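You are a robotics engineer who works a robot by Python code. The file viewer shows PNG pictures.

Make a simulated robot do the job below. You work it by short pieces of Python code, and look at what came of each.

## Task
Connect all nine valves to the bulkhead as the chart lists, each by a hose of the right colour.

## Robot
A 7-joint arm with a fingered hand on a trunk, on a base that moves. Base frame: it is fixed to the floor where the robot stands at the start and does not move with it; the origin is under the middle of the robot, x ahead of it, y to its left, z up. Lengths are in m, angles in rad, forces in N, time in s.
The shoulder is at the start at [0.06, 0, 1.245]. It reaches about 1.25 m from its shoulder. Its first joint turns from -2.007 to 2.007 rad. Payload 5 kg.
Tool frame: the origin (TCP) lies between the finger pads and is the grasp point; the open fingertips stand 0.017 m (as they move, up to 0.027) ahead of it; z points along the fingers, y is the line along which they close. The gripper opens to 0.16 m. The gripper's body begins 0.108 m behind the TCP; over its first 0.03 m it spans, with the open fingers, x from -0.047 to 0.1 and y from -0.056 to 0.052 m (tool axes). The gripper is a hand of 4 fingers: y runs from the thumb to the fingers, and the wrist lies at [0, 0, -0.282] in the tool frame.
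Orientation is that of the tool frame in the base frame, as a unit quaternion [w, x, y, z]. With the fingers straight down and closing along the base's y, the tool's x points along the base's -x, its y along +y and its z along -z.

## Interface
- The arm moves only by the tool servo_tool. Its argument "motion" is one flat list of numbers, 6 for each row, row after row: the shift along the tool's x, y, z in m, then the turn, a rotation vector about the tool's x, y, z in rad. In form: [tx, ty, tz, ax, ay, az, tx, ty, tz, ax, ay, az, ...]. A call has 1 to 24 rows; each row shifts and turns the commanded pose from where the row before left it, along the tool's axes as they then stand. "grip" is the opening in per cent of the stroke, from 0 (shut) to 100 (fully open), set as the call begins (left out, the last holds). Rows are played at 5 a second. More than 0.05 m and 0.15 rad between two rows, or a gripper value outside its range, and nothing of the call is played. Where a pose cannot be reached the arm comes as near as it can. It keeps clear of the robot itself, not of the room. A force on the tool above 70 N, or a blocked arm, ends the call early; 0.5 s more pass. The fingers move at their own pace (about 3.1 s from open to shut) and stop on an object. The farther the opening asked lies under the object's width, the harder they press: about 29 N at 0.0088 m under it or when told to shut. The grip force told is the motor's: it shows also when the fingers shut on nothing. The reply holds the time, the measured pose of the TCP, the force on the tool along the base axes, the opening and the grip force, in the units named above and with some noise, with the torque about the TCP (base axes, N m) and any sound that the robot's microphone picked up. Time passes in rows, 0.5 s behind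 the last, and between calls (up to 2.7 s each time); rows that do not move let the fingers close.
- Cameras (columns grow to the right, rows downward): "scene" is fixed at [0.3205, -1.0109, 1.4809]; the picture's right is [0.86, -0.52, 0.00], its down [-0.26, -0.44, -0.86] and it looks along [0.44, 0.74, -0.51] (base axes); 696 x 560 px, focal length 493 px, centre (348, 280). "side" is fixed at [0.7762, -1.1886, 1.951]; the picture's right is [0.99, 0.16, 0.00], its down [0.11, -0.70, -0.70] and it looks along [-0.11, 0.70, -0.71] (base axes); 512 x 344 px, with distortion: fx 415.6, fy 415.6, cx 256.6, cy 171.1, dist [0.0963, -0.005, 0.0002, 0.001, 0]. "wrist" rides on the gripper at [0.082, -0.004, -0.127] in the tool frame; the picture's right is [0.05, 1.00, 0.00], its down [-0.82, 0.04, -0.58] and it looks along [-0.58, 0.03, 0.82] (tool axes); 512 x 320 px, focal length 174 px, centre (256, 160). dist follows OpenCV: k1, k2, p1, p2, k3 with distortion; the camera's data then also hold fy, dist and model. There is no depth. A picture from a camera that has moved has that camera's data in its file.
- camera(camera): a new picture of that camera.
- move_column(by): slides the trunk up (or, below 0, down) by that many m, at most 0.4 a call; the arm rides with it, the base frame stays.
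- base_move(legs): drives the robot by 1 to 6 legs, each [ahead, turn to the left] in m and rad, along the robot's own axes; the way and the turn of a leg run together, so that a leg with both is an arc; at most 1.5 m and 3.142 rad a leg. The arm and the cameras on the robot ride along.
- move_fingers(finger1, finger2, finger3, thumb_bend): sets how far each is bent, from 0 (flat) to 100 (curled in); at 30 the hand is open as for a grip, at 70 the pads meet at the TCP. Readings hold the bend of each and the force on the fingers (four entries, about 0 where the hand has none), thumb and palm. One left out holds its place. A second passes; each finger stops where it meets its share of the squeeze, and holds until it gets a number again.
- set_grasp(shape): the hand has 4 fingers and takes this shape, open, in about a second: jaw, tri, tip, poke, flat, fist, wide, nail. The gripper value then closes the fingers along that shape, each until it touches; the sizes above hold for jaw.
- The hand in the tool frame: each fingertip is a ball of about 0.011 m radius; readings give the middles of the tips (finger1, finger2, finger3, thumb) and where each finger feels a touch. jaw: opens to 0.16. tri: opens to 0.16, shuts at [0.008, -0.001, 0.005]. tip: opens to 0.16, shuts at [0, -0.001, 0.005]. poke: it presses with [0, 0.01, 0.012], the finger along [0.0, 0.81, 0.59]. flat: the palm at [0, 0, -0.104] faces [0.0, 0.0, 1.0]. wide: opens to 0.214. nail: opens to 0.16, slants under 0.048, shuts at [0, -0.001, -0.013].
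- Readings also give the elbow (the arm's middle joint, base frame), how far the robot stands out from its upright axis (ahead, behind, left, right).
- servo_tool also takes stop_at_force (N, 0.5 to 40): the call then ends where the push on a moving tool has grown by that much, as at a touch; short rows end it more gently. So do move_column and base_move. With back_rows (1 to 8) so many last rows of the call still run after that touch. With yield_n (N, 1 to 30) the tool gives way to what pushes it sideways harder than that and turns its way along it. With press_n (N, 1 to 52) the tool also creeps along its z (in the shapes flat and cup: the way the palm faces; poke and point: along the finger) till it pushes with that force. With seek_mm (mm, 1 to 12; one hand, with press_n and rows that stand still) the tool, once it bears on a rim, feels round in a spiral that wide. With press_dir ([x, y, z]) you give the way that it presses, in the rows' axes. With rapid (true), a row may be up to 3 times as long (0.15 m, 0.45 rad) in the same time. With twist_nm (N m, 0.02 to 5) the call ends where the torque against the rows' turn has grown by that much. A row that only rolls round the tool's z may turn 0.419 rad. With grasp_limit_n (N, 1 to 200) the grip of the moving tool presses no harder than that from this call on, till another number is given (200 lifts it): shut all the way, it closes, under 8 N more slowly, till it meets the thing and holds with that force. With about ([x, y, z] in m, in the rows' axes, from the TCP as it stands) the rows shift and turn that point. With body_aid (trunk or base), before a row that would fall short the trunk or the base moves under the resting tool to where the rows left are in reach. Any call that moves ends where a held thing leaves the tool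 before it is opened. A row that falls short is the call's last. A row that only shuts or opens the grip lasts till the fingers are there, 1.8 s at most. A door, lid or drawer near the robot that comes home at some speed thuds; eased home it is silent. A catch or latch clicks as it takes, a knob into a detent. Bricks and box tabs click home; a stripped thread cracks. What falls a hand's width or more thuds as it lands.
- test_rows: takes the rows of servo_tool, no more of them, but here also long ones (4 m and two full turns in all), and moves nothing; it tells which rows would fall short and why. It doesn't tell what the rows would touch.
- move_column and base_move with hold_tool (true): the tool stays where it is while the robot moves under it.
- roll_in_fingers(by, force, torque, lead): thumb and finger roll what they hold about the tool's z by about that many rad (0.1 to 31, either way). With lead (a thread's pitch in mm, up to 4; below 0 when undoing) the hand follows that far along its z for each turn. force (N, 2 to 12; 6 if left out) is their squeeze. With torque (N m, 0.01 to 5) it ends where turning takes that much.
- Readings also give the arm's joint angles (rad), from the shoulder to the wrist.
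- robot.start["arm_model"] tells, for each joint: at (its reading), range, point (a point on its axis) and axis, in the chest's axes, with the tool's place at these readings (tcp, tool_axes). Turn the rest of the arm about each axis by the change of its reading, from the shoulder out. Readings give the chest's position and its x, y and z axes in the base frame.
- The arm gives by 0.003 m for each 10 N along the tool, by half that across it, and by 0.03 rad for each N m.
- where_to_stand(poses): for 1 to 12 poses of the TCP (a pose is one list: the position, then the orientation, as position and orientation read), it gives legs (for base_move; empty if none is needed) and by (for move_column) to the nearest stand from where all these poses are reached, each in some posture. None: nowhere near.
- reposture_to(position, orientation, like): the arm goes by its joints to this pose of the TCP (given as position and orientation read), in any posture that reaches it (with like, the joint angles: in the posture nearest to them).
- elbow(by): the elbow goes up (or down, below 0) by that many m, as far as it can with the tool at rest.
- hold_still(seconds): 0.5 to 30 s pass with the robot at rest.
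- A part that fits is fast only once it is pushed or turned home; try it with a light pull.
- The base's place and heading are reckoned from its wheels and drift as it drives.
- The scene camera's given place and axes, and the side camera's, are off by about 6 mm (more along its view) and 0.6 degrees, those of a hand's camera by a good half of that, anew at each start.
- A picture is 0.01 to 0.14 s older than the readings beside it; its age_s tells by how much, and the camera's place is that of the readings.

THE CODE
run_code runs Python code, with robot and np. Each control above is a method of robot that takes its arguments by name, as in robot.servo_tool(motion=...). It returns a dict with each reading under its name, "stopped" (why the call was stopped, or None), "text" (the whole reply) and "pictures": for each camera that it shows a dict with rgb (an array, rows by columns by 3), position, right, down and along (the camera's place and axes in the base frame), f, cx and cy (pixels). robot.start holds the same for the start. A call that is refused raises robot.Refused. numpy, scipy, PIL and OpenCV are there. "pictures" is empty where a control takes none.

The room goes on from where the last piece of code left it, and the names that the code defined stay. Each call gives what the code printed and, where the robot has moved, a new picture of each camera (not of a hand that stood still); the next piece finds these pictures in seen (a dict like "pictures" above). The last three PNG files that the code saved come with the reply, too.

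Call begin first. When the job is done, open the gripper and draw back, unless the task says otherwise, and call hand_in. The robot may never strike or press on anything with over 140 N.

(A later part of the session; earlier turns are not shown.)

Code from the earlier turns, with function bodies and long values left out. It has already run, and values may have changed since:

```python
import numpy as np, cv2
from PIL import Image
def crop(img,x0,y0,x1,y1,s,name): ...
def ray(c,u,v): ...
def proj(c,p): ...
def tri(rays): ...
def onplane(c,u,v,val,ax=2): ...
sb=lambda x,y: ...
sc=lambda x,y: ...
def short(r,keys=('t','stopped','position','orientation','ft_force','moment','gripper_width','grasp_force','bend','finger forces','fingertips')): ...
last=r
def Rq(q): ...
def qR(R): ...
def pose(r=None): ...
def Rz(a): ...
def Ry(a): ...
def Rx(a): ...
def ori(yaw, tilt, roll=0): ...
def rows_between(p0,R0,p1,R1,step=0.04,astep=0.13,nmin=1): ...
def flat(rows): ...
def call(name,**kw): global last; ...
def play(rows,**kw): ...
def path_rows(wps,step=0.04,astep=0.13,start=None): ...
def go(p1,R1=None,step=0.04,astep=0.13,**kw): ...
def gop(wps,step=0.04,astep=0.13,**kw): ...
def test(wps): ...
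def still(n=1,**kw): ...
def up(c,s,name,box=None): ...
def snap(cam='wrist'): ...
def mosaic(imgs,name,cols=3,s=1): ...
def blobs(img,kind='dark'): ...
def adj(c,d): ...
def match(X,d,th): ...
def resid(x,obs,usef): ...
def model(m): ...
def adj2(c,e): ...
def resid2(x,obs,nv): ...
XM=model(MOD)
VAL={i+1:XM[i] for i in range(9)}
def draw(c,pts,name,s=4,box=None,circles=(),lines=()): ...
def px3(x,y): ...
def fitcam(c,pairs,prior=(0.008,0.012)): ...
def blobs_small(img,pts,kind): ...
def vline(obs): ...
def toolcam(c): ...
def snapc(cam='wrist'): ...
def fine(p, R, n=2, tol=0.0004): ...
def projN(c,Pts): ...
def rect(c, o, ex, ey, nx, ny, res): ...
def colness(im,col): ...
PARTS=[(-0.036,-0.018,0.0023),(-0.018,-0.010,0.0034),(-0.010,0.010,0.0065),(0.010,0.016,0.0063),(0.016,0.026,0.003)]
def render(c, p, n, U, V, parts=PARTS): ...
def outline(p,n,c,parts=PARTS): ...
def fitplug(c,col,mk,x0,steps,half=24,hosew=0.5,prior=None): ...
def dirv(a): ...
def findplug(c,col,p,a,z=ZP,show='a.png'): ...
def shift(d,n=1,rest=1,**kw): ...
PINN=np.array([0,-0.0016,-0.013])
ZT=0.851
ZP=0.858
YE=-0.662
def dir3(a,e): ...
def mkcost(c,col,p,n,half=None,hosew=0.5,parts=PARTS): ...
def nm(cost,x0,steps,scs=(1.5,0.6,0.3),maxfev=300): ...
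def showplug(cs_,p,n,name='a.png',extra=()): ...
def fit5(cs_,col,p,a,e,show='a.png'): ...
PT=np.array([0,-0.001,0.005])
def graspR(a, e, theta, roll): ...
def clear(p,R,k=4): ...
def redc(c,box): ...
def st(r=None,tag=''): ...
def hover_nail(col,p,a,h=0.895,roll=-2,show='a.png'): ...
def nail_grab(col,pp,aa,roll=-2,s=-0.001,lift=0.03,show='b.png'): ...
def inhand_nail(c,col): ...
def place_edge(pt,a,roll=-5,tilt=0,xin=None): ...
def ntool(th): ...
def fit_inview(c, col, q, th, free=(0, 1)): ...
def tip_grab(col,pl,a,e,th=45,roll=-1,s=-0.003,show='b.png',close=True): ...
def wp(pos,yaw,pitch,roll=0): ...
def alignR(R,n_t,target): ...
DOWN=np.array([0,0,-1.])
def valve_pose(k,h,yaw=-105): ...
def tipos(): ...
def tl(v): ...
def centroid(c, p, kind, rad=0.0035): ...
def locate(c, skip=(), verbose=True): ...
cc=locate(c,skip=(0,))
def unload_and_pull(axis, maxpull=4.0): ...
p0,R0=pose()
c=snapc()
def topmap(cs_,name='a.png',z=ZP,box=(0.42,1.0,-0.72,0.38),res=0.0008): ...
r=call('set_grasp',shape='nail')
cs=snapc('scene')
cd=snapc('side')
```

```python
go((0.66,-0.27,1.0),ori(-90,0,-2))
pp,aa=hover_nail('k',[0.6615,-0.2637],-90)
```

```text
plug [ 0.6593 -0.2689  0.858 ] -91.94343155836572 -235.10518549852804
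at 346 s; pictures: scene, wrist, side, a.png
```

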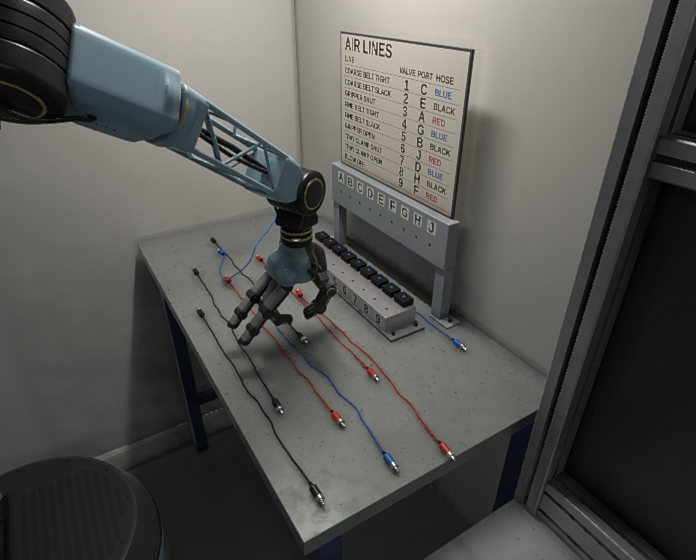

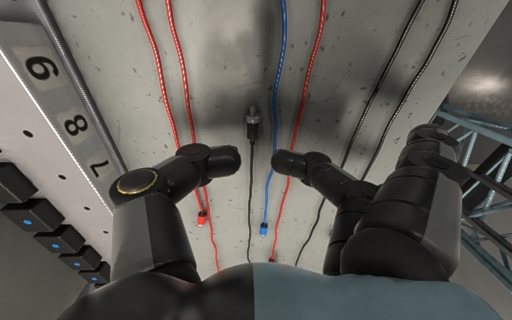

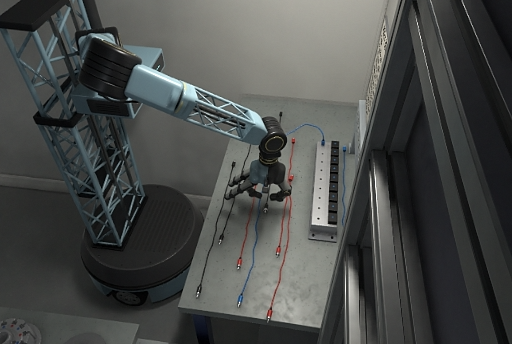

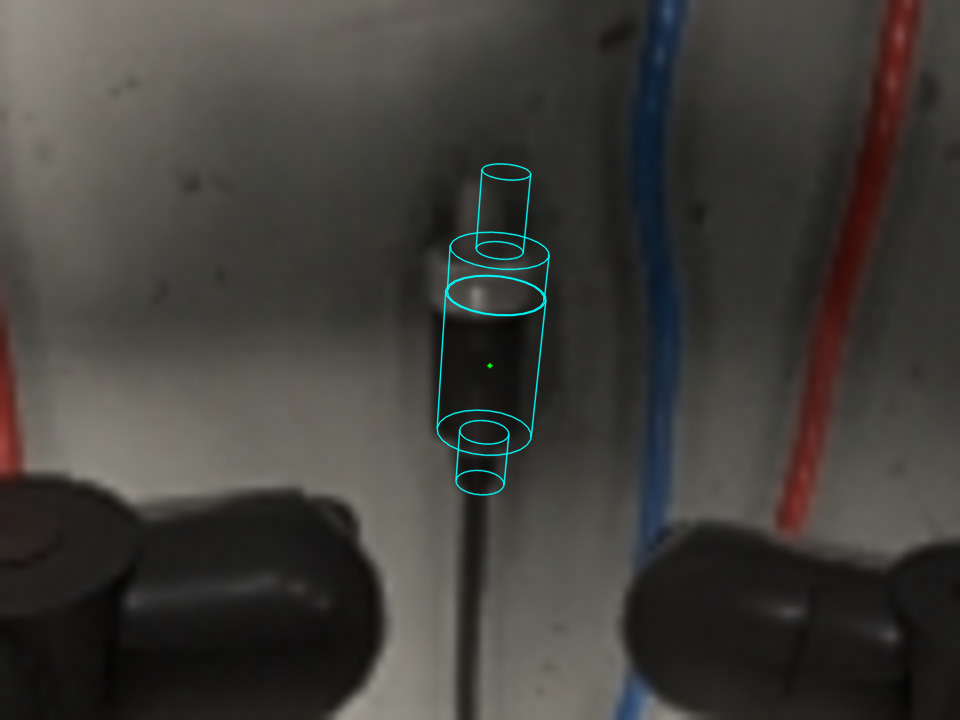

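```python
def mkcost(c,col,p,n,half=None,hosew=0.5,parts=PARTS):
    half=half or int(c['f']*0.034/np.linalg.norm(p-c['position']))
    u=projN(c,p-0.004*n); iu,iv=int(u[0]),int(u[1]); ss=3
    x0_,x1_,y0_,y1_=max(iu-half,0),min(iu+half,c['rgb'].shape[1]),max(iv-half,0),min(iv+half,c['rgb'].shape[0])
    W=c['rgb'][y0_:y1_,x0_:x1_]
    U,V=np.meshgrid(x0_+(np.arange((x1_-x0_)*ss)+.5)/ss-.5,y0_+(np.arange((y1_-y0_)*ss)+.5)/ss-.5)
    if col=='k':
        obs=cv2.GaussianBlur(-np.log(W.astype(np.float32).max(2)+6),(0,0),0.5); gy,gx=np.gradient(obs)
        mag=np.hypot(gx,gy); sc_=1/(1+mag/0.3); gx=gx*sc_; gy=gy*sc_
        val=np.array([0.6,1,1,0,0,0])
    else:
        obs=colness(W,col); val=np.array([hosew,0,1,0,0,0])
    def cost(p,n):
        m=val[render(c,p,n,U,V,parts)].astype(np.float32)
        m=cv2.GaussianBlur(cv2.resize(m,(x1_-x0_,y1_-y0_),interpolation=cv2.INTER_AREA),(0,0),0.6 if col!='k' else 0.8)
        if col=='k':
            my,mx=np.gradient(m); return -60*(mx*gx+my*gy).sum()/np.sqrt((mx*mx+my*my).sum()+1e-6)
        return ((m-obs)**2).sum()-(obs**2).sum()
    return cost
def findplug(c,col,p,a,z=ZP,show='a.png',rng=0.004):
    k=mkcost(c,col,np.array([p[0],p[1],z]),dirv(a)); cost=lambda x:k(np.array([x[0],x[1],z]),dirv(x[2]))
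    g=np.arange(-rng,rng+1e-6,0.002)
    x0=min(([p[0]+i,p[1]+j,a] for i in g for j in g),key=cost)
    x,f=nm(cost,x0,[.001,.001,4],scs=(1.5,0.6)); p=np.array([x[0],x[1],z])
    if show: showplug([c],p,dirv(x[2]),show)
    return p,x[2],f
c=snapc(); pp,aa,f=findplug(c,'k',[0.6615,-0.2637],-90); print(pp,aa,f)
```

```text
[ 0.661  -0.2686  0.858 ] -88.96416312297002 -117.97723388671875
at 346 s; pictures: a.png
```

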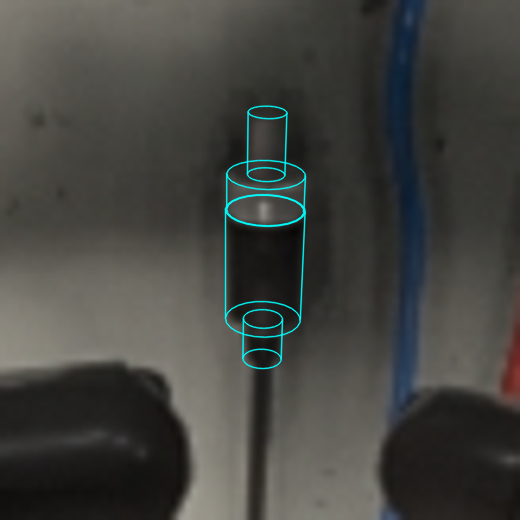

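```python
def nail_grab(col,pp,aa,roll=-2,s=-0.001,lift=0.03,show='b.png',lat=0):
    R=ori(aa,0,roll); T=np.array([pp[0],pp[1],ZT+0.0125])+s*dirv(aa)-R@PINN+lat*R[:,1]*[1,1,0]
    go(T+[0,0,0.018],R,step=0.02); still(1); c=snapc()
    p2,a2,f=findplug(c,col,pp,aa,z=ZP,show=None,rng=0.002)
    if np.linalg.norm(p2-pp)<0.004: T=T+(p2-pp)
    go(T+[0,0,0.006],R,step=0.01); fine(T+[0,0,0.004],R,n=1,tol=0.001)
    for i in range(4):
        still(5,press_n=3)
        if last['ft_force'][2]>2: break
    print('refit',p2-pp,'down at',pose()[0]-T,last['ft_force'])
    still(4,grip=0,grasp_limit_n=5,press_n=3)
    shift([0,0,lift],n=int(np.ceil(lift/0.008)),rest=1); 
    still(3,grasp_limit_n=8); st(tag='up')
    c=snapc()
    if show: draw(c,[],show,4,(170,90,350,210))
    return c
c=nail_grab('k',pp,aa,lat=-0.003)
```

```text
refit [0.0003 0.0007 0.    ] down at [-0.0002  0.0002 -0.001 ] [-0.6, -0.4, 5.1]
up p [0.6617, -0.2657, 0.8782] F [0.17, -0.06, -0.36] w 0.0042 bend [26.0, 74.0, 26.0, 60.0] ff [0.1, 6.5, 0.1, 0.0, 6.4] elb [0.3107, -0.3968, 1.4198] J [ 1.08  1.17  0.97  1.78  1.94 -0.97  0.42]
at 356 s; pictures: scene, wrist, side, b.png
```

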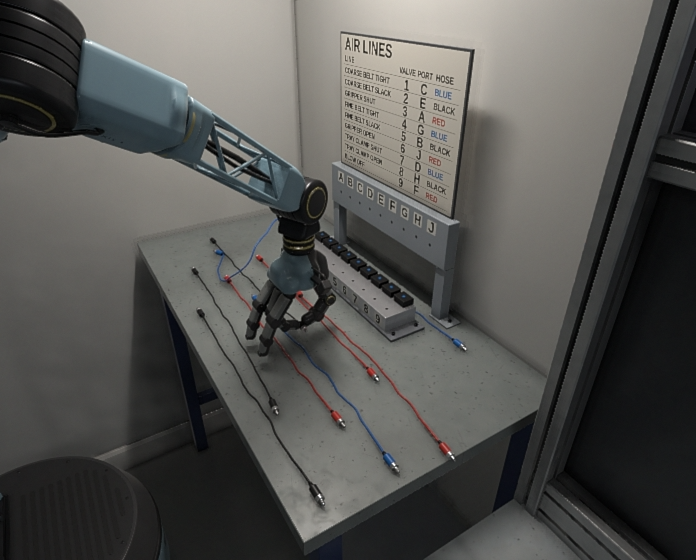

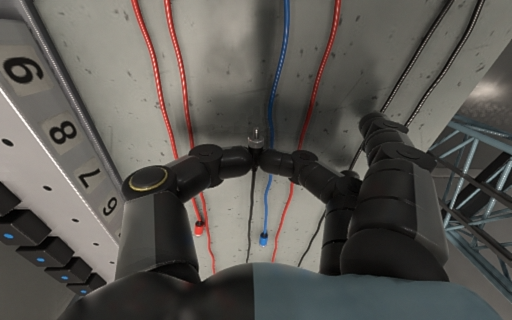

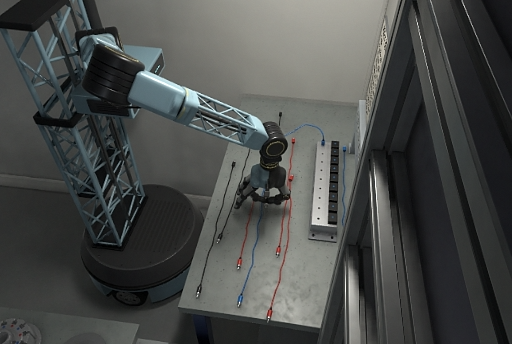

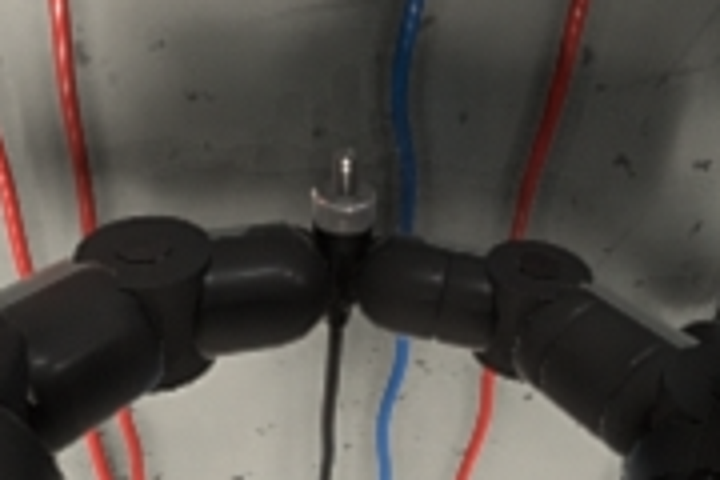

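```python
xin=inhand_nail(c,'k'); print(xin)
if abs(xin[0])>0.004 or abs(xin[1]+0.002)>0.003: xin=np.array([0.001,-0.002,0])
gop([((0.675,-0.45,0.895),ori(-90,0,-5)),((0.66,-0.56,0.90),ori(-95,0,-5)),((0.60,-0.63,0.90),ori(-97,0,-5))],step=0.015)
c1=place_edge((0.575,YE-0.0225,0.853),-93,roll=-6,tilt=-5,xin=xin)
r=shift([0,0,0.05],n=4); r=go((0.575,YE-0.005,0.92),ori(-90,32,-5)); still(2)
c=snapc(); cs=snapc('scene')
x,f=fit5([c,c1],'k',[0.575,YE-0.0225,0.842],-93,-23,show=None); print(x); showplug([c,c1,cs],x[:3],dir3(*x[3:]))
plk=x.copy()
topmap([snapc('side')],'b.png')
```

```text
[ 0.0027 -0.0013  0.7377]
STOPPED stopped in row 6: the force on the tool changed by as much as was asked; the commanded pose now lies on the row's line, as far along as the tool got
place err [-0.0001  0.0006  0.0038]
 p [0.573, -0.6804, 0.8492] F [0.76, -0.38, 0.38] w 0.0037 bend [27.0, 74.0, 27.0, 60.0] ff [0.1, 7.2, 0.5, 0.1, 7.3] elb [0.2381, -0.469, 1.2856] J [ 1.28  1.44  0.97  0.92  2.1  -1.32 -0.44] 
open p [0.5731, -0.6805, 0.8491] F [-0.09, 0.14, 0.16] w 0.0227 bend [2.0, 70.0, 2.0, 55.0] ff [0.0, 0.1, 0.1, 0.0, 0.1] elb [0.2353, -0.4681, 1.2835] J [ 1.28  1.44  0.97  0.92  2.1  -1.32 -0.44] 
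[   0.574    -0.6779    0.8443 -101.8949  -26.8555]
at 374 s; pictures: scene, wrist, side, a.png, b.png
```

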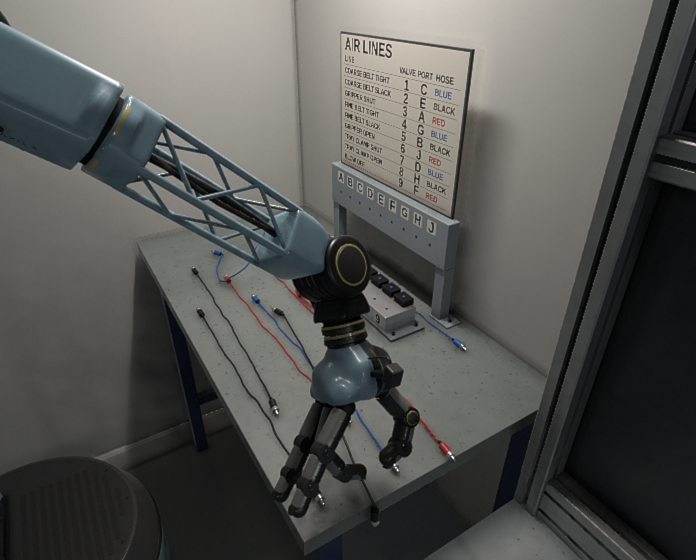

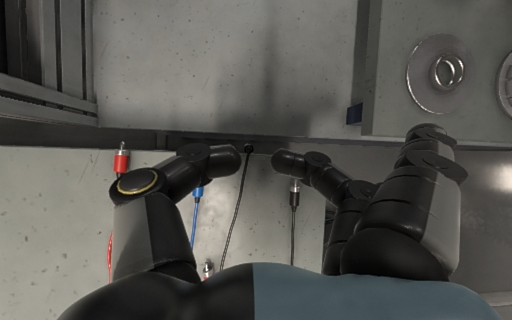

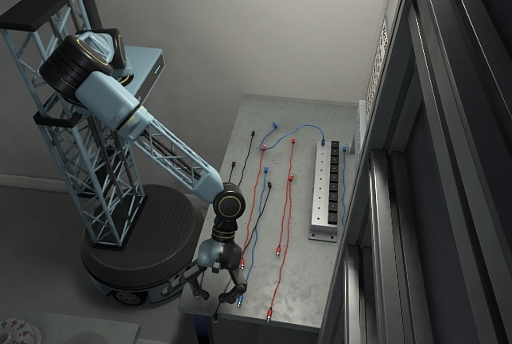

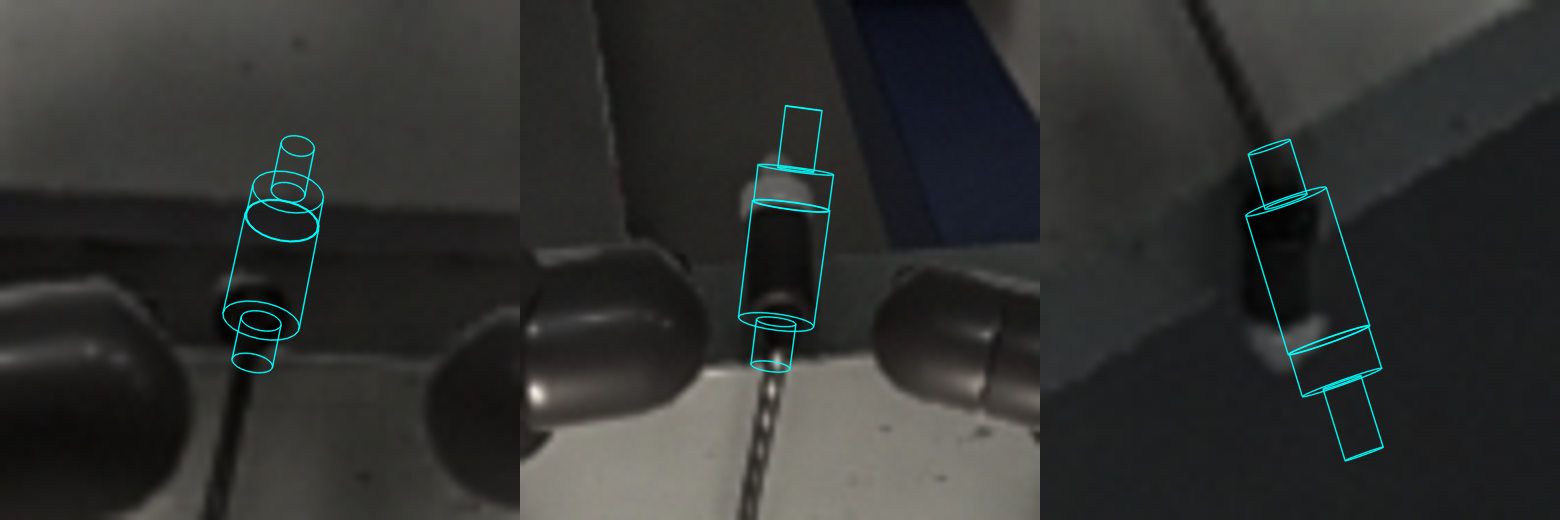

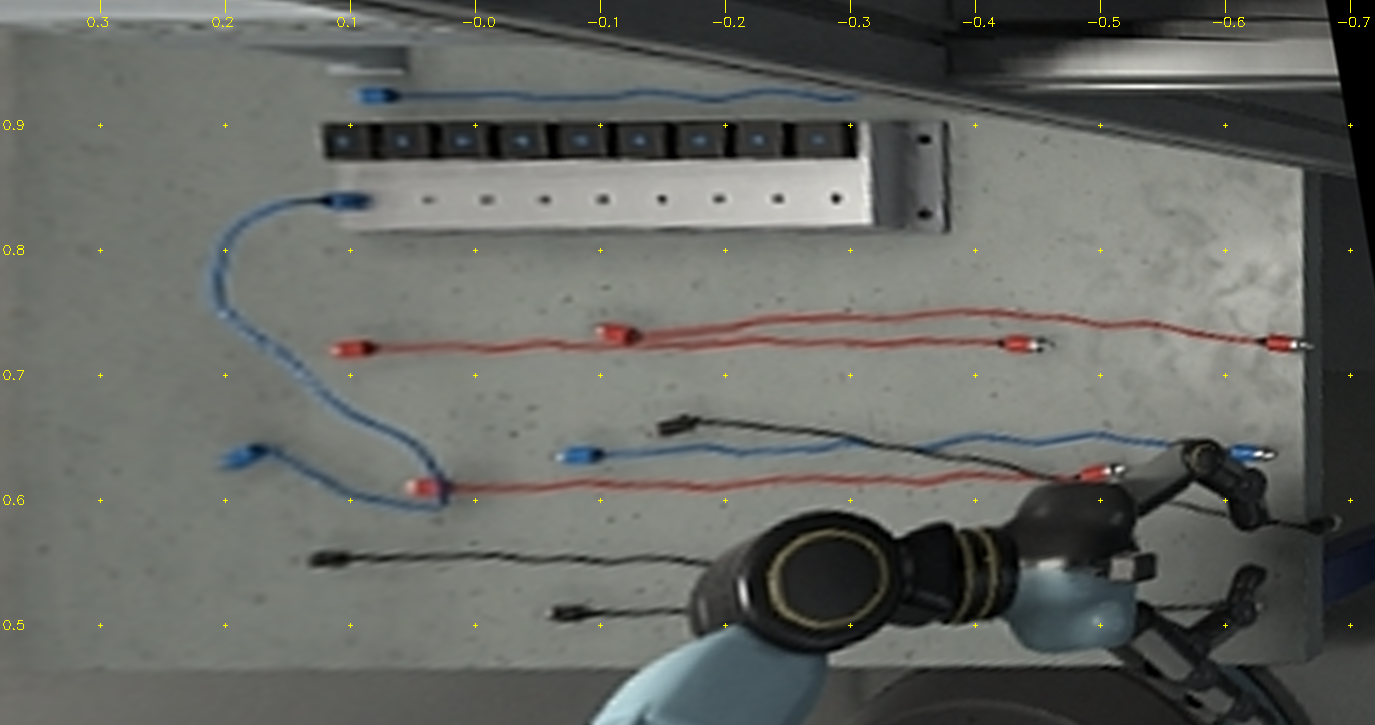

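```python
r=call('set_grasp',shape='tip')
r=go((0.575,YE-0.03,0.88),ori(-93,0,-3),step=0.02,grip=17); still(6); st()
ca=snapc(); cs=snapc('scene')
def bright(c,g=2.2):
    c=dict(c); c['rgb']=np.clip(c['rgb'].astype(float)*g,0,255).astype(np.uint8); return c
best=min((fit5([ca,c1,cs],'k',[0.575,-0.673,z0],-95,e0,show=None) for z0,e0 in ((0.838,-60),(0.836,-80))),key=lambda t:t[1]); print(best)
x=best[0]; showplug([bright(k) for k in (ca,c1,cs)],x[:3],dir3(*x[3:]))
```

```text
p [0.5738, -0.6913, 0.8795] F [-0.17, 0.17, -0.06] w 0.0283 bend [2.0, 63.0, 3.0, 62.0] ff [0.0, 0.0, 0.0, 0.1, 0.0] elb [0.216, -0.4681, 1.3216] J [ 1.32  1.36  0.95  1.04  2.08 -1.22 -0.4 ] 
(array([   0.575 ,   -0.6695,    0.8407, -108.2578,  -56.8674]), np.float64(-173.8397979736328))
at 379 s; pictures: scene, wrist, side, a.png
```

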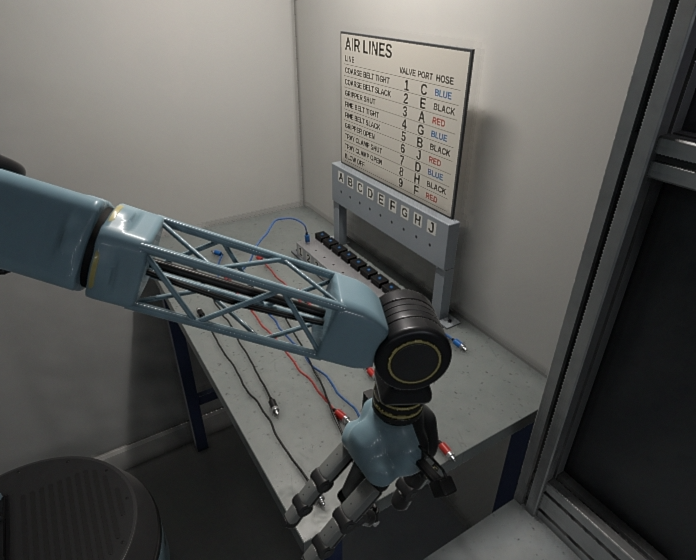

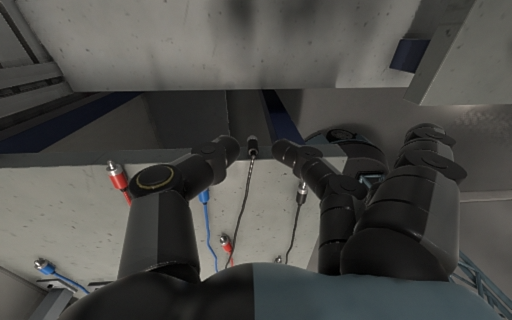

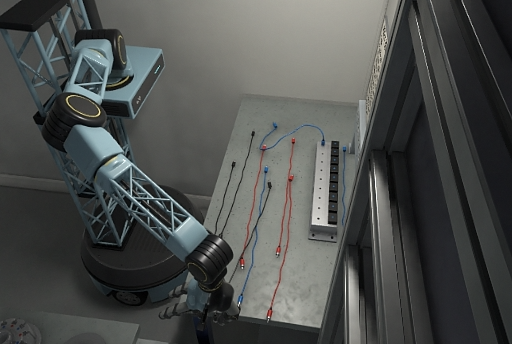

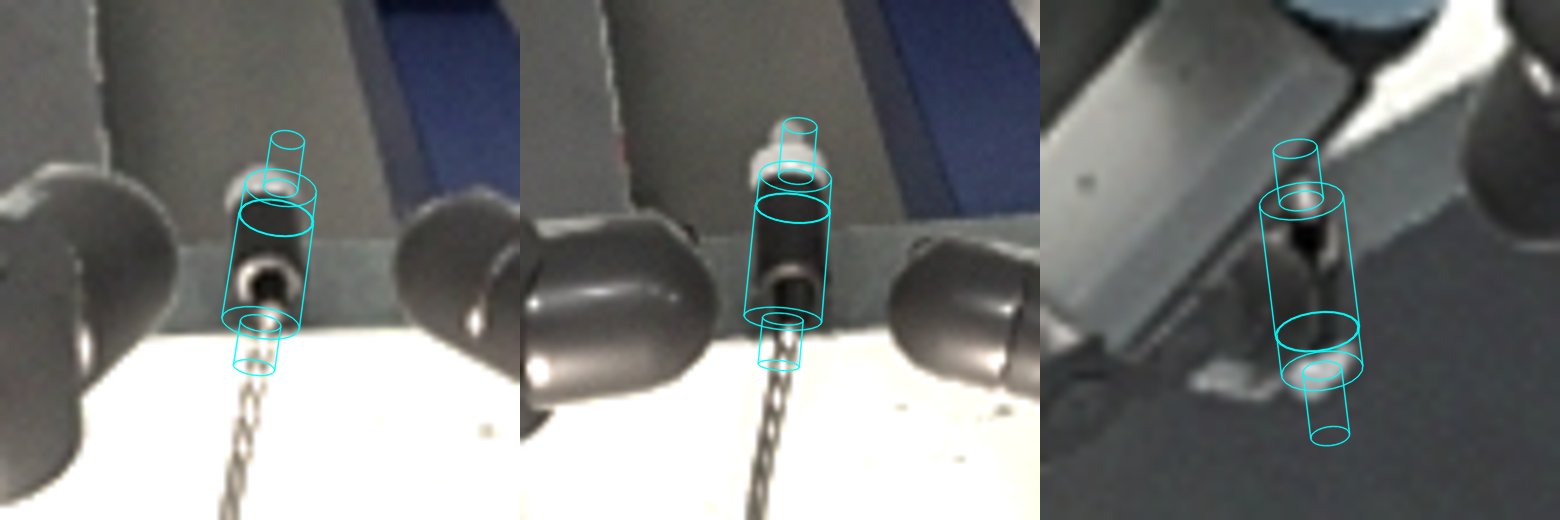

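```python
def zoom(c,p,h=None,size=640,g=1.8,grid=True):
    h=h or int(c['f']*0.03/np.linalg.norm(p-c['position'])); u=projN(c,np.array(p)).astype(int); x0,y0=max(u[0]-h,0),max(u[1]-h,0); s=size/(2*h)
    im=np.clip(c['rgb'][y0:y0+2*h,x0:x0+2*h].astype(float)*g,0,255).astype(np.uint8)
    im=np.array(Image.fromarray(im).resize((size,size),Image.BICUBIC))
    if grid:
        for k in range(x0,x0+2*h):
            if k%5==0: X=int((k-x0+.5)*s); cv2.line(im,(X,0),(X,8),(255,255,0),1); cv2.putText(im,str(k),(X-14,22),0,0.4,(255,255,0),1)
        for k in range(y0,y0+2*h):
            if k%5==0: Y=int((k-y0+.5)*s); cv2.line(im,(0,Y),(8,Y),(255,255,0),1); cv2.putText(im,str(k),(10,Y+4),0,0.4,(255,255,0),1)
    return im
r=go((0.545,YE-0.035,0.875),ori(-80,-15,-3),step=0.02); still(2); st(); cb=snapc()
r=go((0.60,YE-0.02,0.90),ori(-100,5,-3),step=0.02); still(2); cc_=snapc(); cs=snapc('scene')
pz=np.array([0.575,-0.67,0.835])
Image.fromarray(np.hstack([zoom(k,pz,size=520) for k in (cb,cc_,cs)])).save('a.png')
```

```text
p [0.545, -0.6971, 0.8744] F [-0.21, -0.29, -0.06] w 0.0281 bend [2.0, 63.0, 2.0, 63.0] ff [0.0, 0.0, 0.0, 0.0, 0.1] elb [0.2366, -0.4663, 1.2588] J [ 1.28  1.49  1.02  0.73  2.19 -1.51 -0.83]
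at 382 s; pictures: scene, wrist, side, a.png
```

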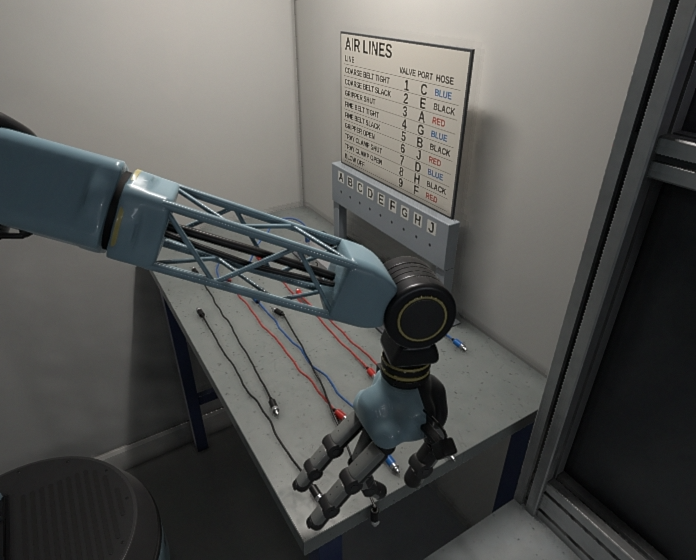

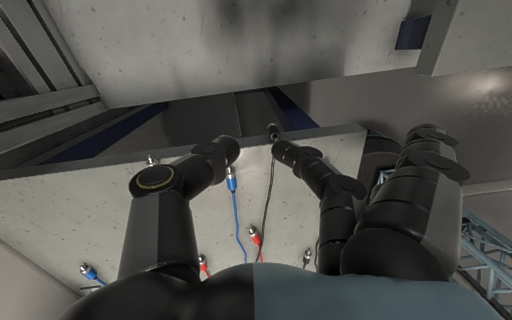

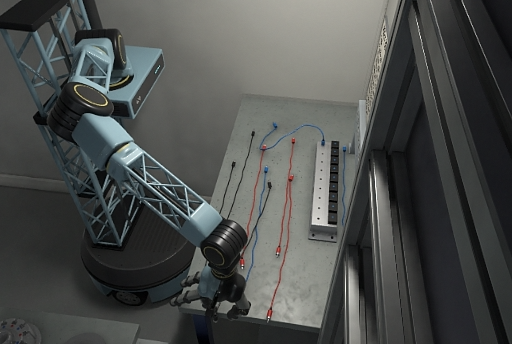

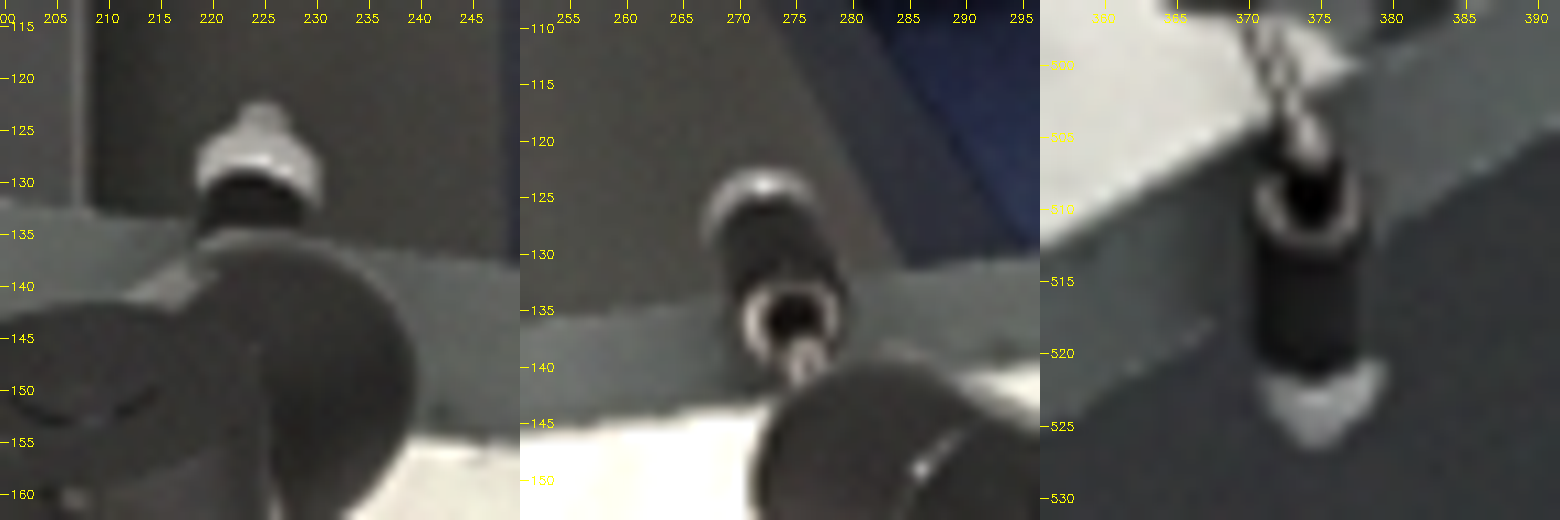

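```python
PARTS=[(-0.026,-0.018,0.0021),(-0.018,-0.010,0.0034),(-0.010,0.010,0.0065),(0.010,0.016,0.0065),(0.016,0.0245,0.0026)]
def render(c,p,n,U,V,parts=None):
    parts=parts or PARTS
    d=c['along']+((U-c['cx'])/c['f'])[...,None]*c['right']+((V-c['cy'])/c['f'])[...,None]*c['down']
    o=c['position']-p; da=d@n; oa=o@n; dp=d-da[...,None]*n; op=o-oa*n
    A=(dp*dp).sum(-1); B=dp@op; best=np.full(U.shape,9.); idx=np.full(U.shape,-1)
    da=np.where(np.abs(da)<1e-9,1e-9,da); oo=op@op
    for i,(s0,s1,rad) in enumerate(parts):
        q=B*B-A*(oo-rad*rad); ok=q>0; sq=np.sqrt(np.clip(q,0,None))
        t0=(-B-sq)/A; t1=(-B+sq)/A; u0=(s0-oa)/da; u1=(s1-oa)/da; um=np.minimum(u0,u1)
        lo=np.maximum(t0,um); hi=np.minimum(t1,np.maximum(u0,u1))
        h=ok&(lo<hi)&(lo<best); best[h]=lo[h]; idx[h]=i
        if i==2: idx[h&(um>t0)]=5
    return idx
KOPT={'metal':0.0,'face':1.0}
def mkcost(c,col,p,n,half=None,hosew=0.5,parts=None):
    half=half or int(c['f']*0.034/np.linalg.norm(p-c['position']))
    u=projN(c,p-0.002*n); iu,iv=int(u[0]),int(u[1]); ss=3 if half<30 else 2
    x0_,x1_,y0_,y1_=max(iu-half,0),min(iu+half,c['rgb'].shape[1]),max(iv-half,0),min(iv+half,c['rgb'].shape[0])
    W=c['rgb'][y0_:y1_,x0_:x1_]
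    U,V=np.meshgrid(x0_+(np.arange((x1_-x0_)*ss)+.5)/ss-.5,y0_+(np.arange((y1_-y0_)*ss)+.5)/ss-.5)
    if col=='k':
        obs=cv2.GaussianBlur(-np.log(W.astype(np.float32).max(2)+6),(0,0),0.5); gy,gx=np.gradient(obs)
        mag=np.hypot(gx,gy); sc_=1/(1+mag/0.3); gx=gx*sc_; gy=gy*sc_
        val=np.array([0.5*KOPT['face'],1,1,-KOPT['metal'],-0.6*KOPT['metal'],KOPT['face'],0])
    else:
        obs=colness(W,col); val=np.array([hosew,0,1,0,0,1,0])
    def cost(p,n):
        m=val[render(c,p,n,U,V,parts)].astype(np.float32)
        m=cv2.GaussianBlur(cv2.resize(m,(x1_-x0_,y1_-y0_),interpolation=cv2.INTER_AREA),(0,0),0.6 if col!='k' else 0.8)
        if col=='k':
            my,mx=np.gradient(m); return -60*(mx*gx+my*gy).sum()/np.sqrt((mx*mx+my*my).sum()+1e-6)
        return ((m-obs)**2).sum()-(obs**2).sum()
    return cost
def outline(p,n,c,parts=None):
    parts=parts or PARTS
    v=p-c['position']; a=np.cross(n,v); a/=np.linalg.norm(a); b=np.cross(n,a); L=[]
    for s0,s1,rad in parts[1:]:
        L+=[[p+s0*n+rad*a,p+s1*n+rad*a],[p+s0*n-rad*a,p+s1*n-rad*a]]
        for s_ in (s0,s1): L.append([p+s_*n+rad*(np.cos(t)*a+np.sin(t)*b) for t in np.linspace(0,6.283,24)])
    return L
def fitn(cs_,col,p,n,show='a.png',g=1.8,steps=(.0015,.1)):
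    n=np.array(n,float); n/=np.linalg.norm(n); a=np.cross(n,[0.6,0.5,0.62]); a/=np.linalg.norm(a); b=np.cross(n,a)
    costs=[mkcost(c,col,np.array(p),n) for c in cs_]
    def mk(x):
        m=n+x[3]*a+x[4]*b; return x[:3],m/np.linalg.norm(m)
    x,f=nm(lambda x:sum(k(*mk(x)) for k in costs),[*p,0,0],[steps[0]]*3+[steps[1]]*2)
    p,n=mk(x)
    if show: showplug([bright(k,g) for k in cs_[:3]],p,n,show)
    return p,n,f
pr_,e1=tri([ray(cc_,274.5,135.7),ray(cs,374.2,509.7)]); pn_,e2=tri([ray(cb,224.6,122.7),ray(cs,374.6,526.0)]); print(pr_,e1,pn_,e2,np.linalg.norm(pn_-pr_))
KOPT.update(metal=1.0,face=-0.2)
n0=(pn_-pr_)/np.linalg.norm(pn_-pr_)
p,n,f=fitn([cc_,cs,ca,cb],'k',pr_+0.01*n0,n0); print(p,n,f)
```

```text
[ 0.5758 -0.6679  0.8432] [0.0004617754063815617, 0.0004617754063813119] [ 0.578  -0.6676  0.8039] [0.0005296865270659074, 0.0005296865270658584] 0.03936316953032573
[ 0.576  -0.6688  0.835 ] [ 0.0345 -0.0446 -0.9984] -326.38641357421875
at 382 s; pictures: a.png
```

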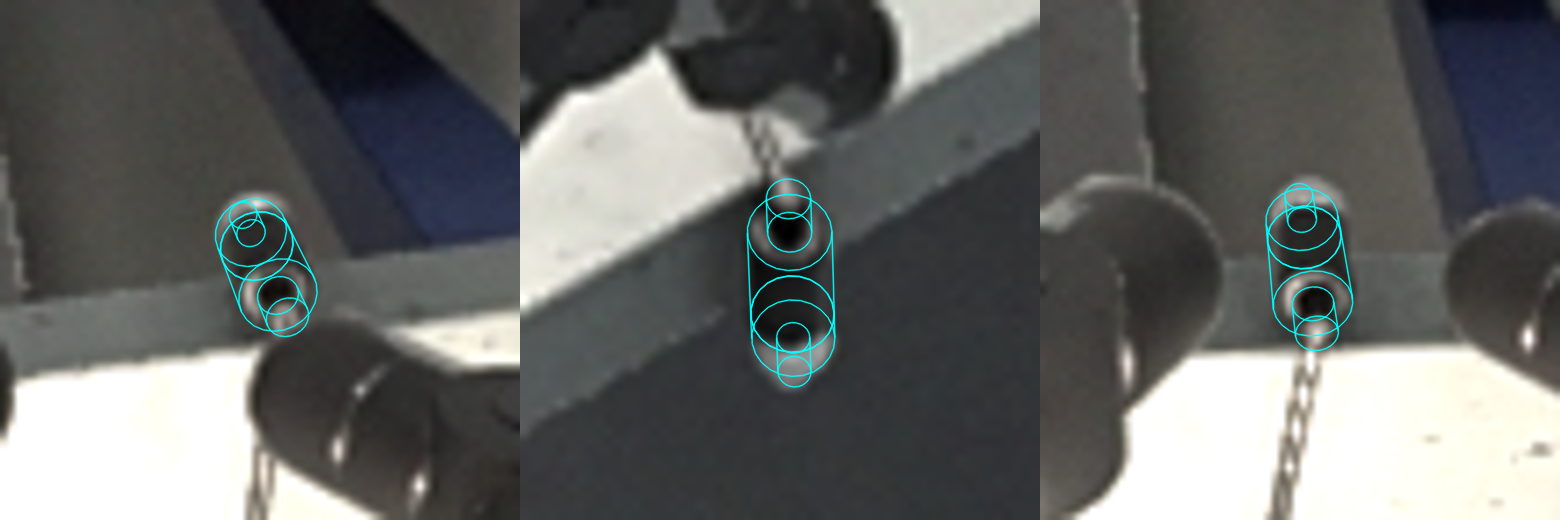

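```python
plk=np.array([0.576,-0.6688,0.8343]); TH=75
def hang_approach(col,pl,a,th=75,s=-0.003,roll=2,off=0.0045):
    R=graspR(a,-90,th,roll); out=dirv(a); T=pl+s*DOWN+off*out-R@PT; print('clear',clear(T,R,4))
    A=T+[0,0,0.03]+0.008*out
    go(A,R,step=0.015); go(T+0.004*out,R,step=0.006,stop_at_force=3); fine(T+0.004*out,R,n=1,tol=0.001)
    shift(-0.007*out,n=5,rest=0,stop_at_force=2); still(2); st()
    return T,R
T,R=hang_approach('k',plk,-90)
c=snapc(); p0,R0=pose(); print('pinch - plug',p0+R0@PT-plk, last.get('touch'))
cs=snapc('scene')
p,n,f=fitn([c,cs,cc_],'k',plk,DOWN); print(p,n,f)
```

```text
clear [(-0.0009, 'f2', 'table'), (-0.0005, 'th', 'table'), (0.0017, 'f2m', 'table'), (0.0025, 'thm', 'table')]
STOPPED stopped in row 4: the force on the tool changed by as much as was asked; the commanded pose now lies on the row's line, as far along as the tool got
 p [0.5754, -0.6773, 0.8399] F [-0.01, -1.13, -0.26] w 0.0299 bend [2.0, 63.0, 2.0, 63.0] ff [0.0, 0.7, 0.0, 0.0, 0.4] elb [0.2251, -0.4729, 1.2464] J [ 1.31  1.52  1.04  0.8   2.22 -1.38 -0.62] 
pinch - plug [ 0.0005 -0.0072  0.0008] [None, [-0.0087, 0.0236, 0.0086], None, [-0.012, -0.0255, 0.0075]]
[ 0.5764 -0.669   0.8345] [-0.0015 -0.0531 -0.9986] -220.40859985351562
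at 388 s; pictures: scene, wrist, side, a.png
```

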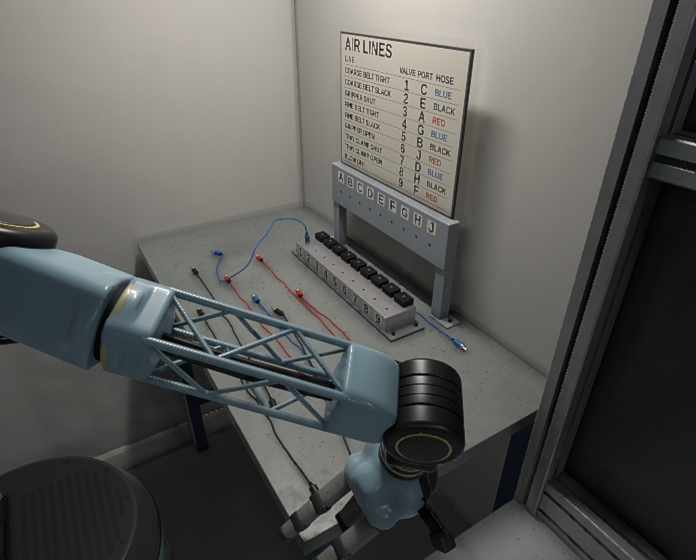

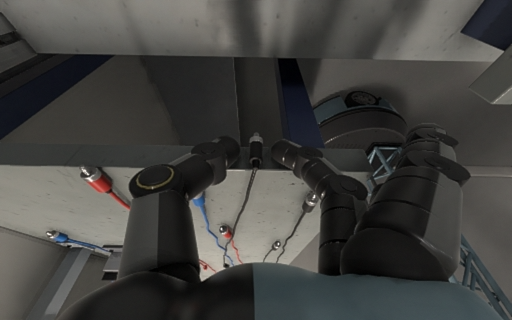

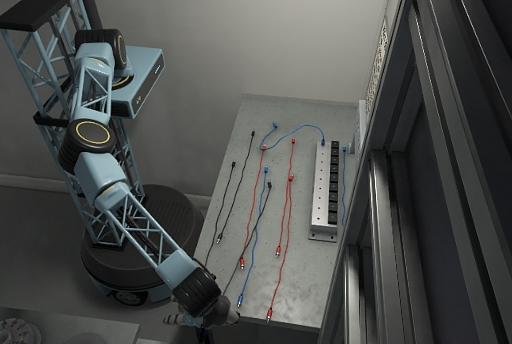

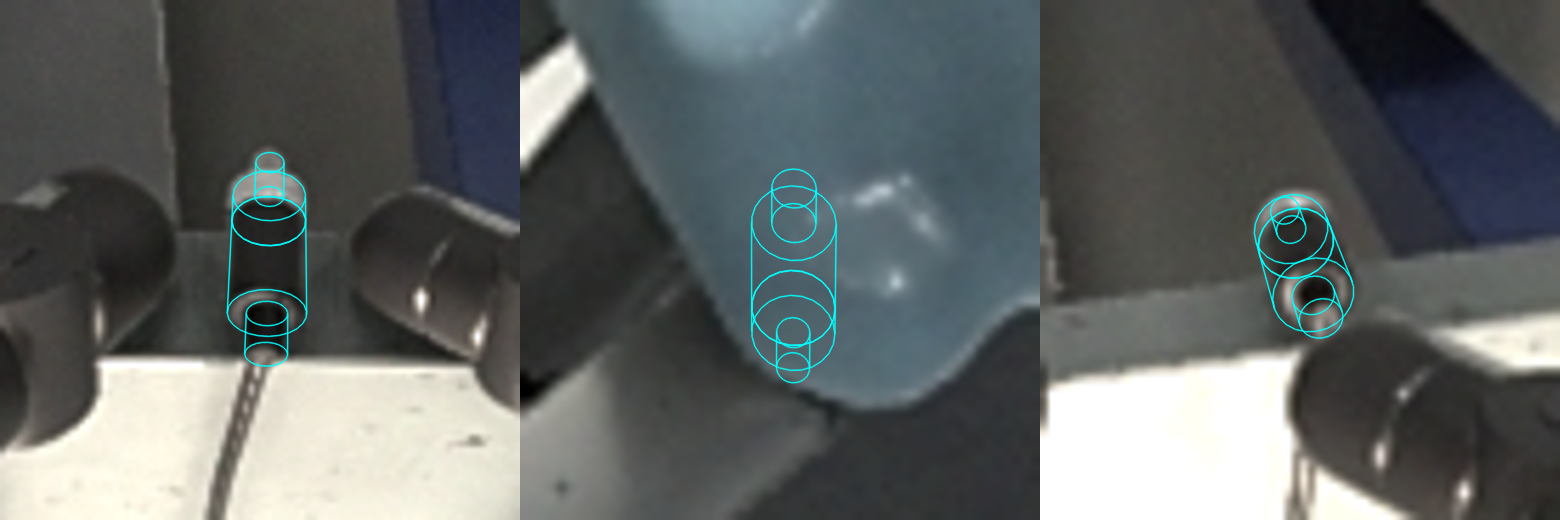

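```python
def perp(th): return np.array([-np.sin(np.radians(th)),0,np.cos(np.radians(th))])   # away from the camera side
def fit_inview(c,col,q,th,rng=0.004):
    t=toolcam(c); n=ntool(th); k=mkcost(t,col,q,n)
    mk=lambda x:(q+x[0]*n+np.array([0,x[1],0]),(n+np.array([0,np.tan(np.radians(x[2])),0]))*np.cos(np.radians(x[2])))
    cost=lambda x:k(*mk(x)); g=np.arange(-rng,rng+1e-6,0.002)
    x0=min(([i,j,0] for i in g for j in g),key=cost)
    x,f=nm(cost,x0,[.001,.001,3],scs=(1.5,0.5)); return mk(x)+(x,t)
q0=PT+0.0035*ntool(TH)+0.0042*perp(TH)
for i in range(3):
    c=snapc(); q,n,x,t=fit_inview(c,'k',q0,TH); print(x,last['ft_force'])
    if abs(x[0])<0.001 and abs(x[1])<0.0015 or i==2: break
    shift(pose()[1]@(q-q0)*0.85)
shift(-0.002*dirv(-90),n=2,rest=1,stop_at_force=2.5); print(last['ft_force'],last.get('touch'))
still(4,grip=0,grasp_limit_n=8); st(tag='shut'); print(last.get('touch'),last['fingertips'])
shift(0.008*dirv(-90)+[0,0,0.004],n=2,rest=0); shift([0,0,0.04],n=4,rest=1); st(); print(last.get('touch'),last['fingertips'])
c=snapc(); q,n,x,t2=fit_inview(c,'k',q0,TH); print(q,n,x)
showplug([bright(t),bright(t2)],q,n)
```

```text
[-0.006  -0.0001  1.152 ] [0.3, -1.7, 0.4]
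[0.0015 0.0002 0.4312] [0.0, -1.2, -0.3]
[-0.0003  0.0009  0.7242] [0.2, 0.0, -0.3]
STOPPED stopped in row 3: the force on the tool changed by as much as was asked; the commanded pose now lies on the row's line, as far along as the tool got
[0.5, -0.8, 0.9] [None, [-0.0092, 0.0222, 0.008], None, [-0.0121, -0.0259, 0.0064]]
shut p [0.5749, -0.6754, 0.8463] F [-0.89, -1.11, 1.28] w 0.0155 bend [16.0, 69.0, 15.0, 66.0] ff [0.0, 2.6, 3.4, 0.0, 3.1] elb [0.228, -0.4741, 1.2495] J [ 1.31  1.52  1.04  0.8   2.22 -1.39 -0.61] 
[None, [-0.0031, 0.0062, 0.0049], [-0.0281, 0.1103, 0.0039], [-0.0052, -0.0115, 0.0056]] [[0.0297, 0.1076, -0.0007], [0.0007, 0.0128, 0.0039], [-0.0304, 0.1101, -0.004], [0.0006, -0.0197, 0.0031]]
 p [0.5754, -0.6827, 0.8883] F [0.2, 0.8, -0.3] w 0.0117 bend [17.0, 69.0, 17.0, 67.0] ff [0.1, 1.8, 0.1, 0.1, 1.7] elb [0.2256, -0.4748, 1.2736] J [ 1.31  1.47  1.06  0.8   2.24 -1.43 -0.61] 
[None, [-0.003, 0.0054, 0.006], None, [-0.0033, -0.0066, 0.0063]] [[0.0287, 0.1069, -0.0019], [0.0006, 0.0148, 0.0047], [-0.0305, 0.1058, -0.0013], [0.0003, -0.0182, 0.004]]
[-0.0029 -0.0021  0.0104] [ 0.2582 -0.0711  0.9635] [ 0.001  -0.0011 -4.0798]
at 395 s; pictures: scene, wrist, side, a.png
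```

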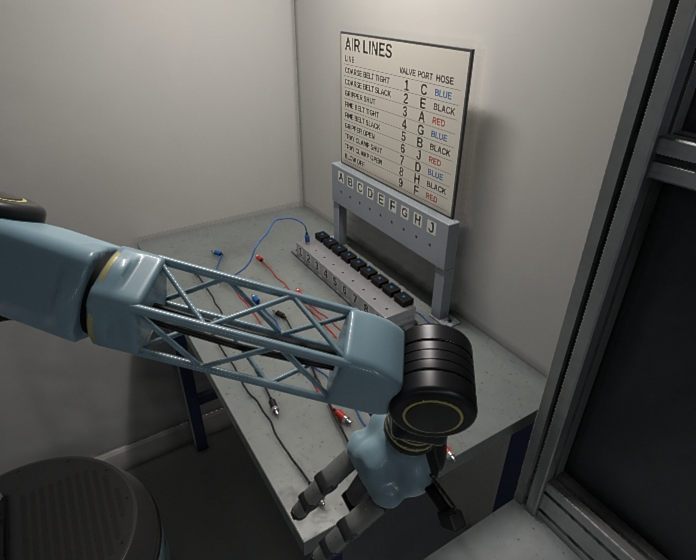

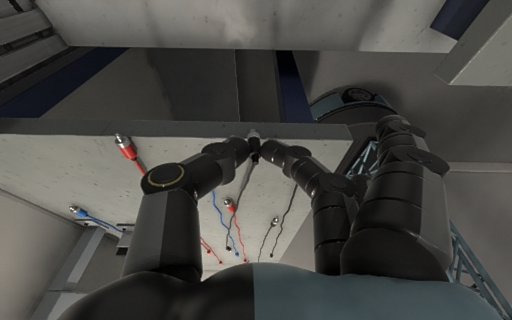

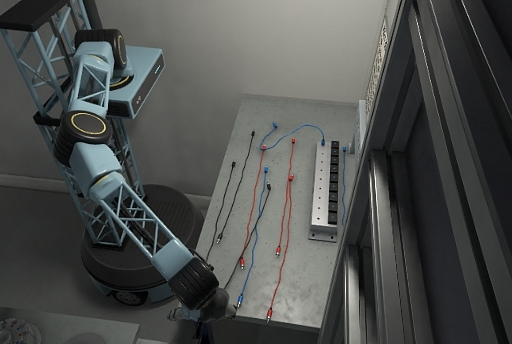

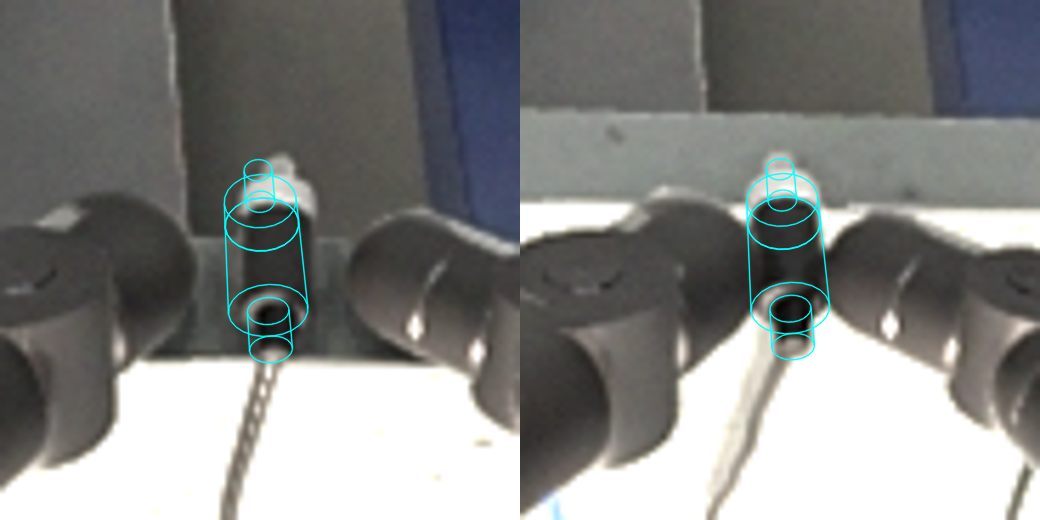

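```python
shift([0,0.06,0.0],n=4)
for lim in (8,15,200):
    still(6,grip=0,grasp_limit_n=lim); st(); print(last['grasp_force'],last.get('touch'),last['fingertips'][1::2])
c=snapc(); q,n,x,t2=fit_inview(c,'k',q0,TH); print(q,n,x)
showplug([bright(t2)],q,n)
```

```text
p [0.5754, -0.6243, 0.8887] F [0.28, -0.23, -0.06] w 0.0117 bend [17.0, 69.0, 17.0, 67.0] ff [0.0, 2.0, 0.1, 0.0, 1.8] elb [0.1894, -0.4808, 1.3051] J [ 1.39  1.41  1.06  1.08  2.23 -1.33 -0.47] 
3.1 [None, [-0.0018, 0.0057, 0.0045], None, [-0.0022, -0.0069, 0.0058]] [[0.0006, 0.0148, 0.0047], [0.0003, -0.0182, 0.004]]
 p [0.5754, -0.6243, 0.8887] F [0.06, 0.06, -0.14] w 0.0116 bend [26.0, 69.0, 27.0, 67.0] ff [0.1, 4.7, 0.0, 0.0, 4.4] elb [0.1894, -0.4808, 1.3051] J [ 1.39  1.41  1.06  1.08  2.23 -1.32 -0.47] 
7.1 [None, [-0.0032, 0.0054, 0.0052], None, [-0.0034, -0.0073, 0.005]] [[0.0, 0.0131, 0.0054], [-0.0002, -0.0168, 0.0033]]
 p [0.5754, -0.6243, 0.8887] F [0.08, 0.29, -0.16] w 0.011 bend [27.0, 70.0, 27.0, 67.0] ff [0.0, 9.5, 0.0, 0.0, 8.8] elb [0.1894, -0.4808, 1.3051] J [ 1.39  1.41  1.06  1.08  2.23 -1.33 -0.47] 
13.3 [None, [-0.0031, 0.0049, 0.0051], None, [-0.0038, -0.0075, 0.005]] [[0.0, 0.0131, 0.0054], [-0.0002, -0.0168, 0.0033]]
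[-0.0036 -0.0008  0.0078] [0.2587 0.0336 0.9654] [-0.0017  0.0002  1.9241]
at 400 s; pictures: scene, wrist, side, a.png
```

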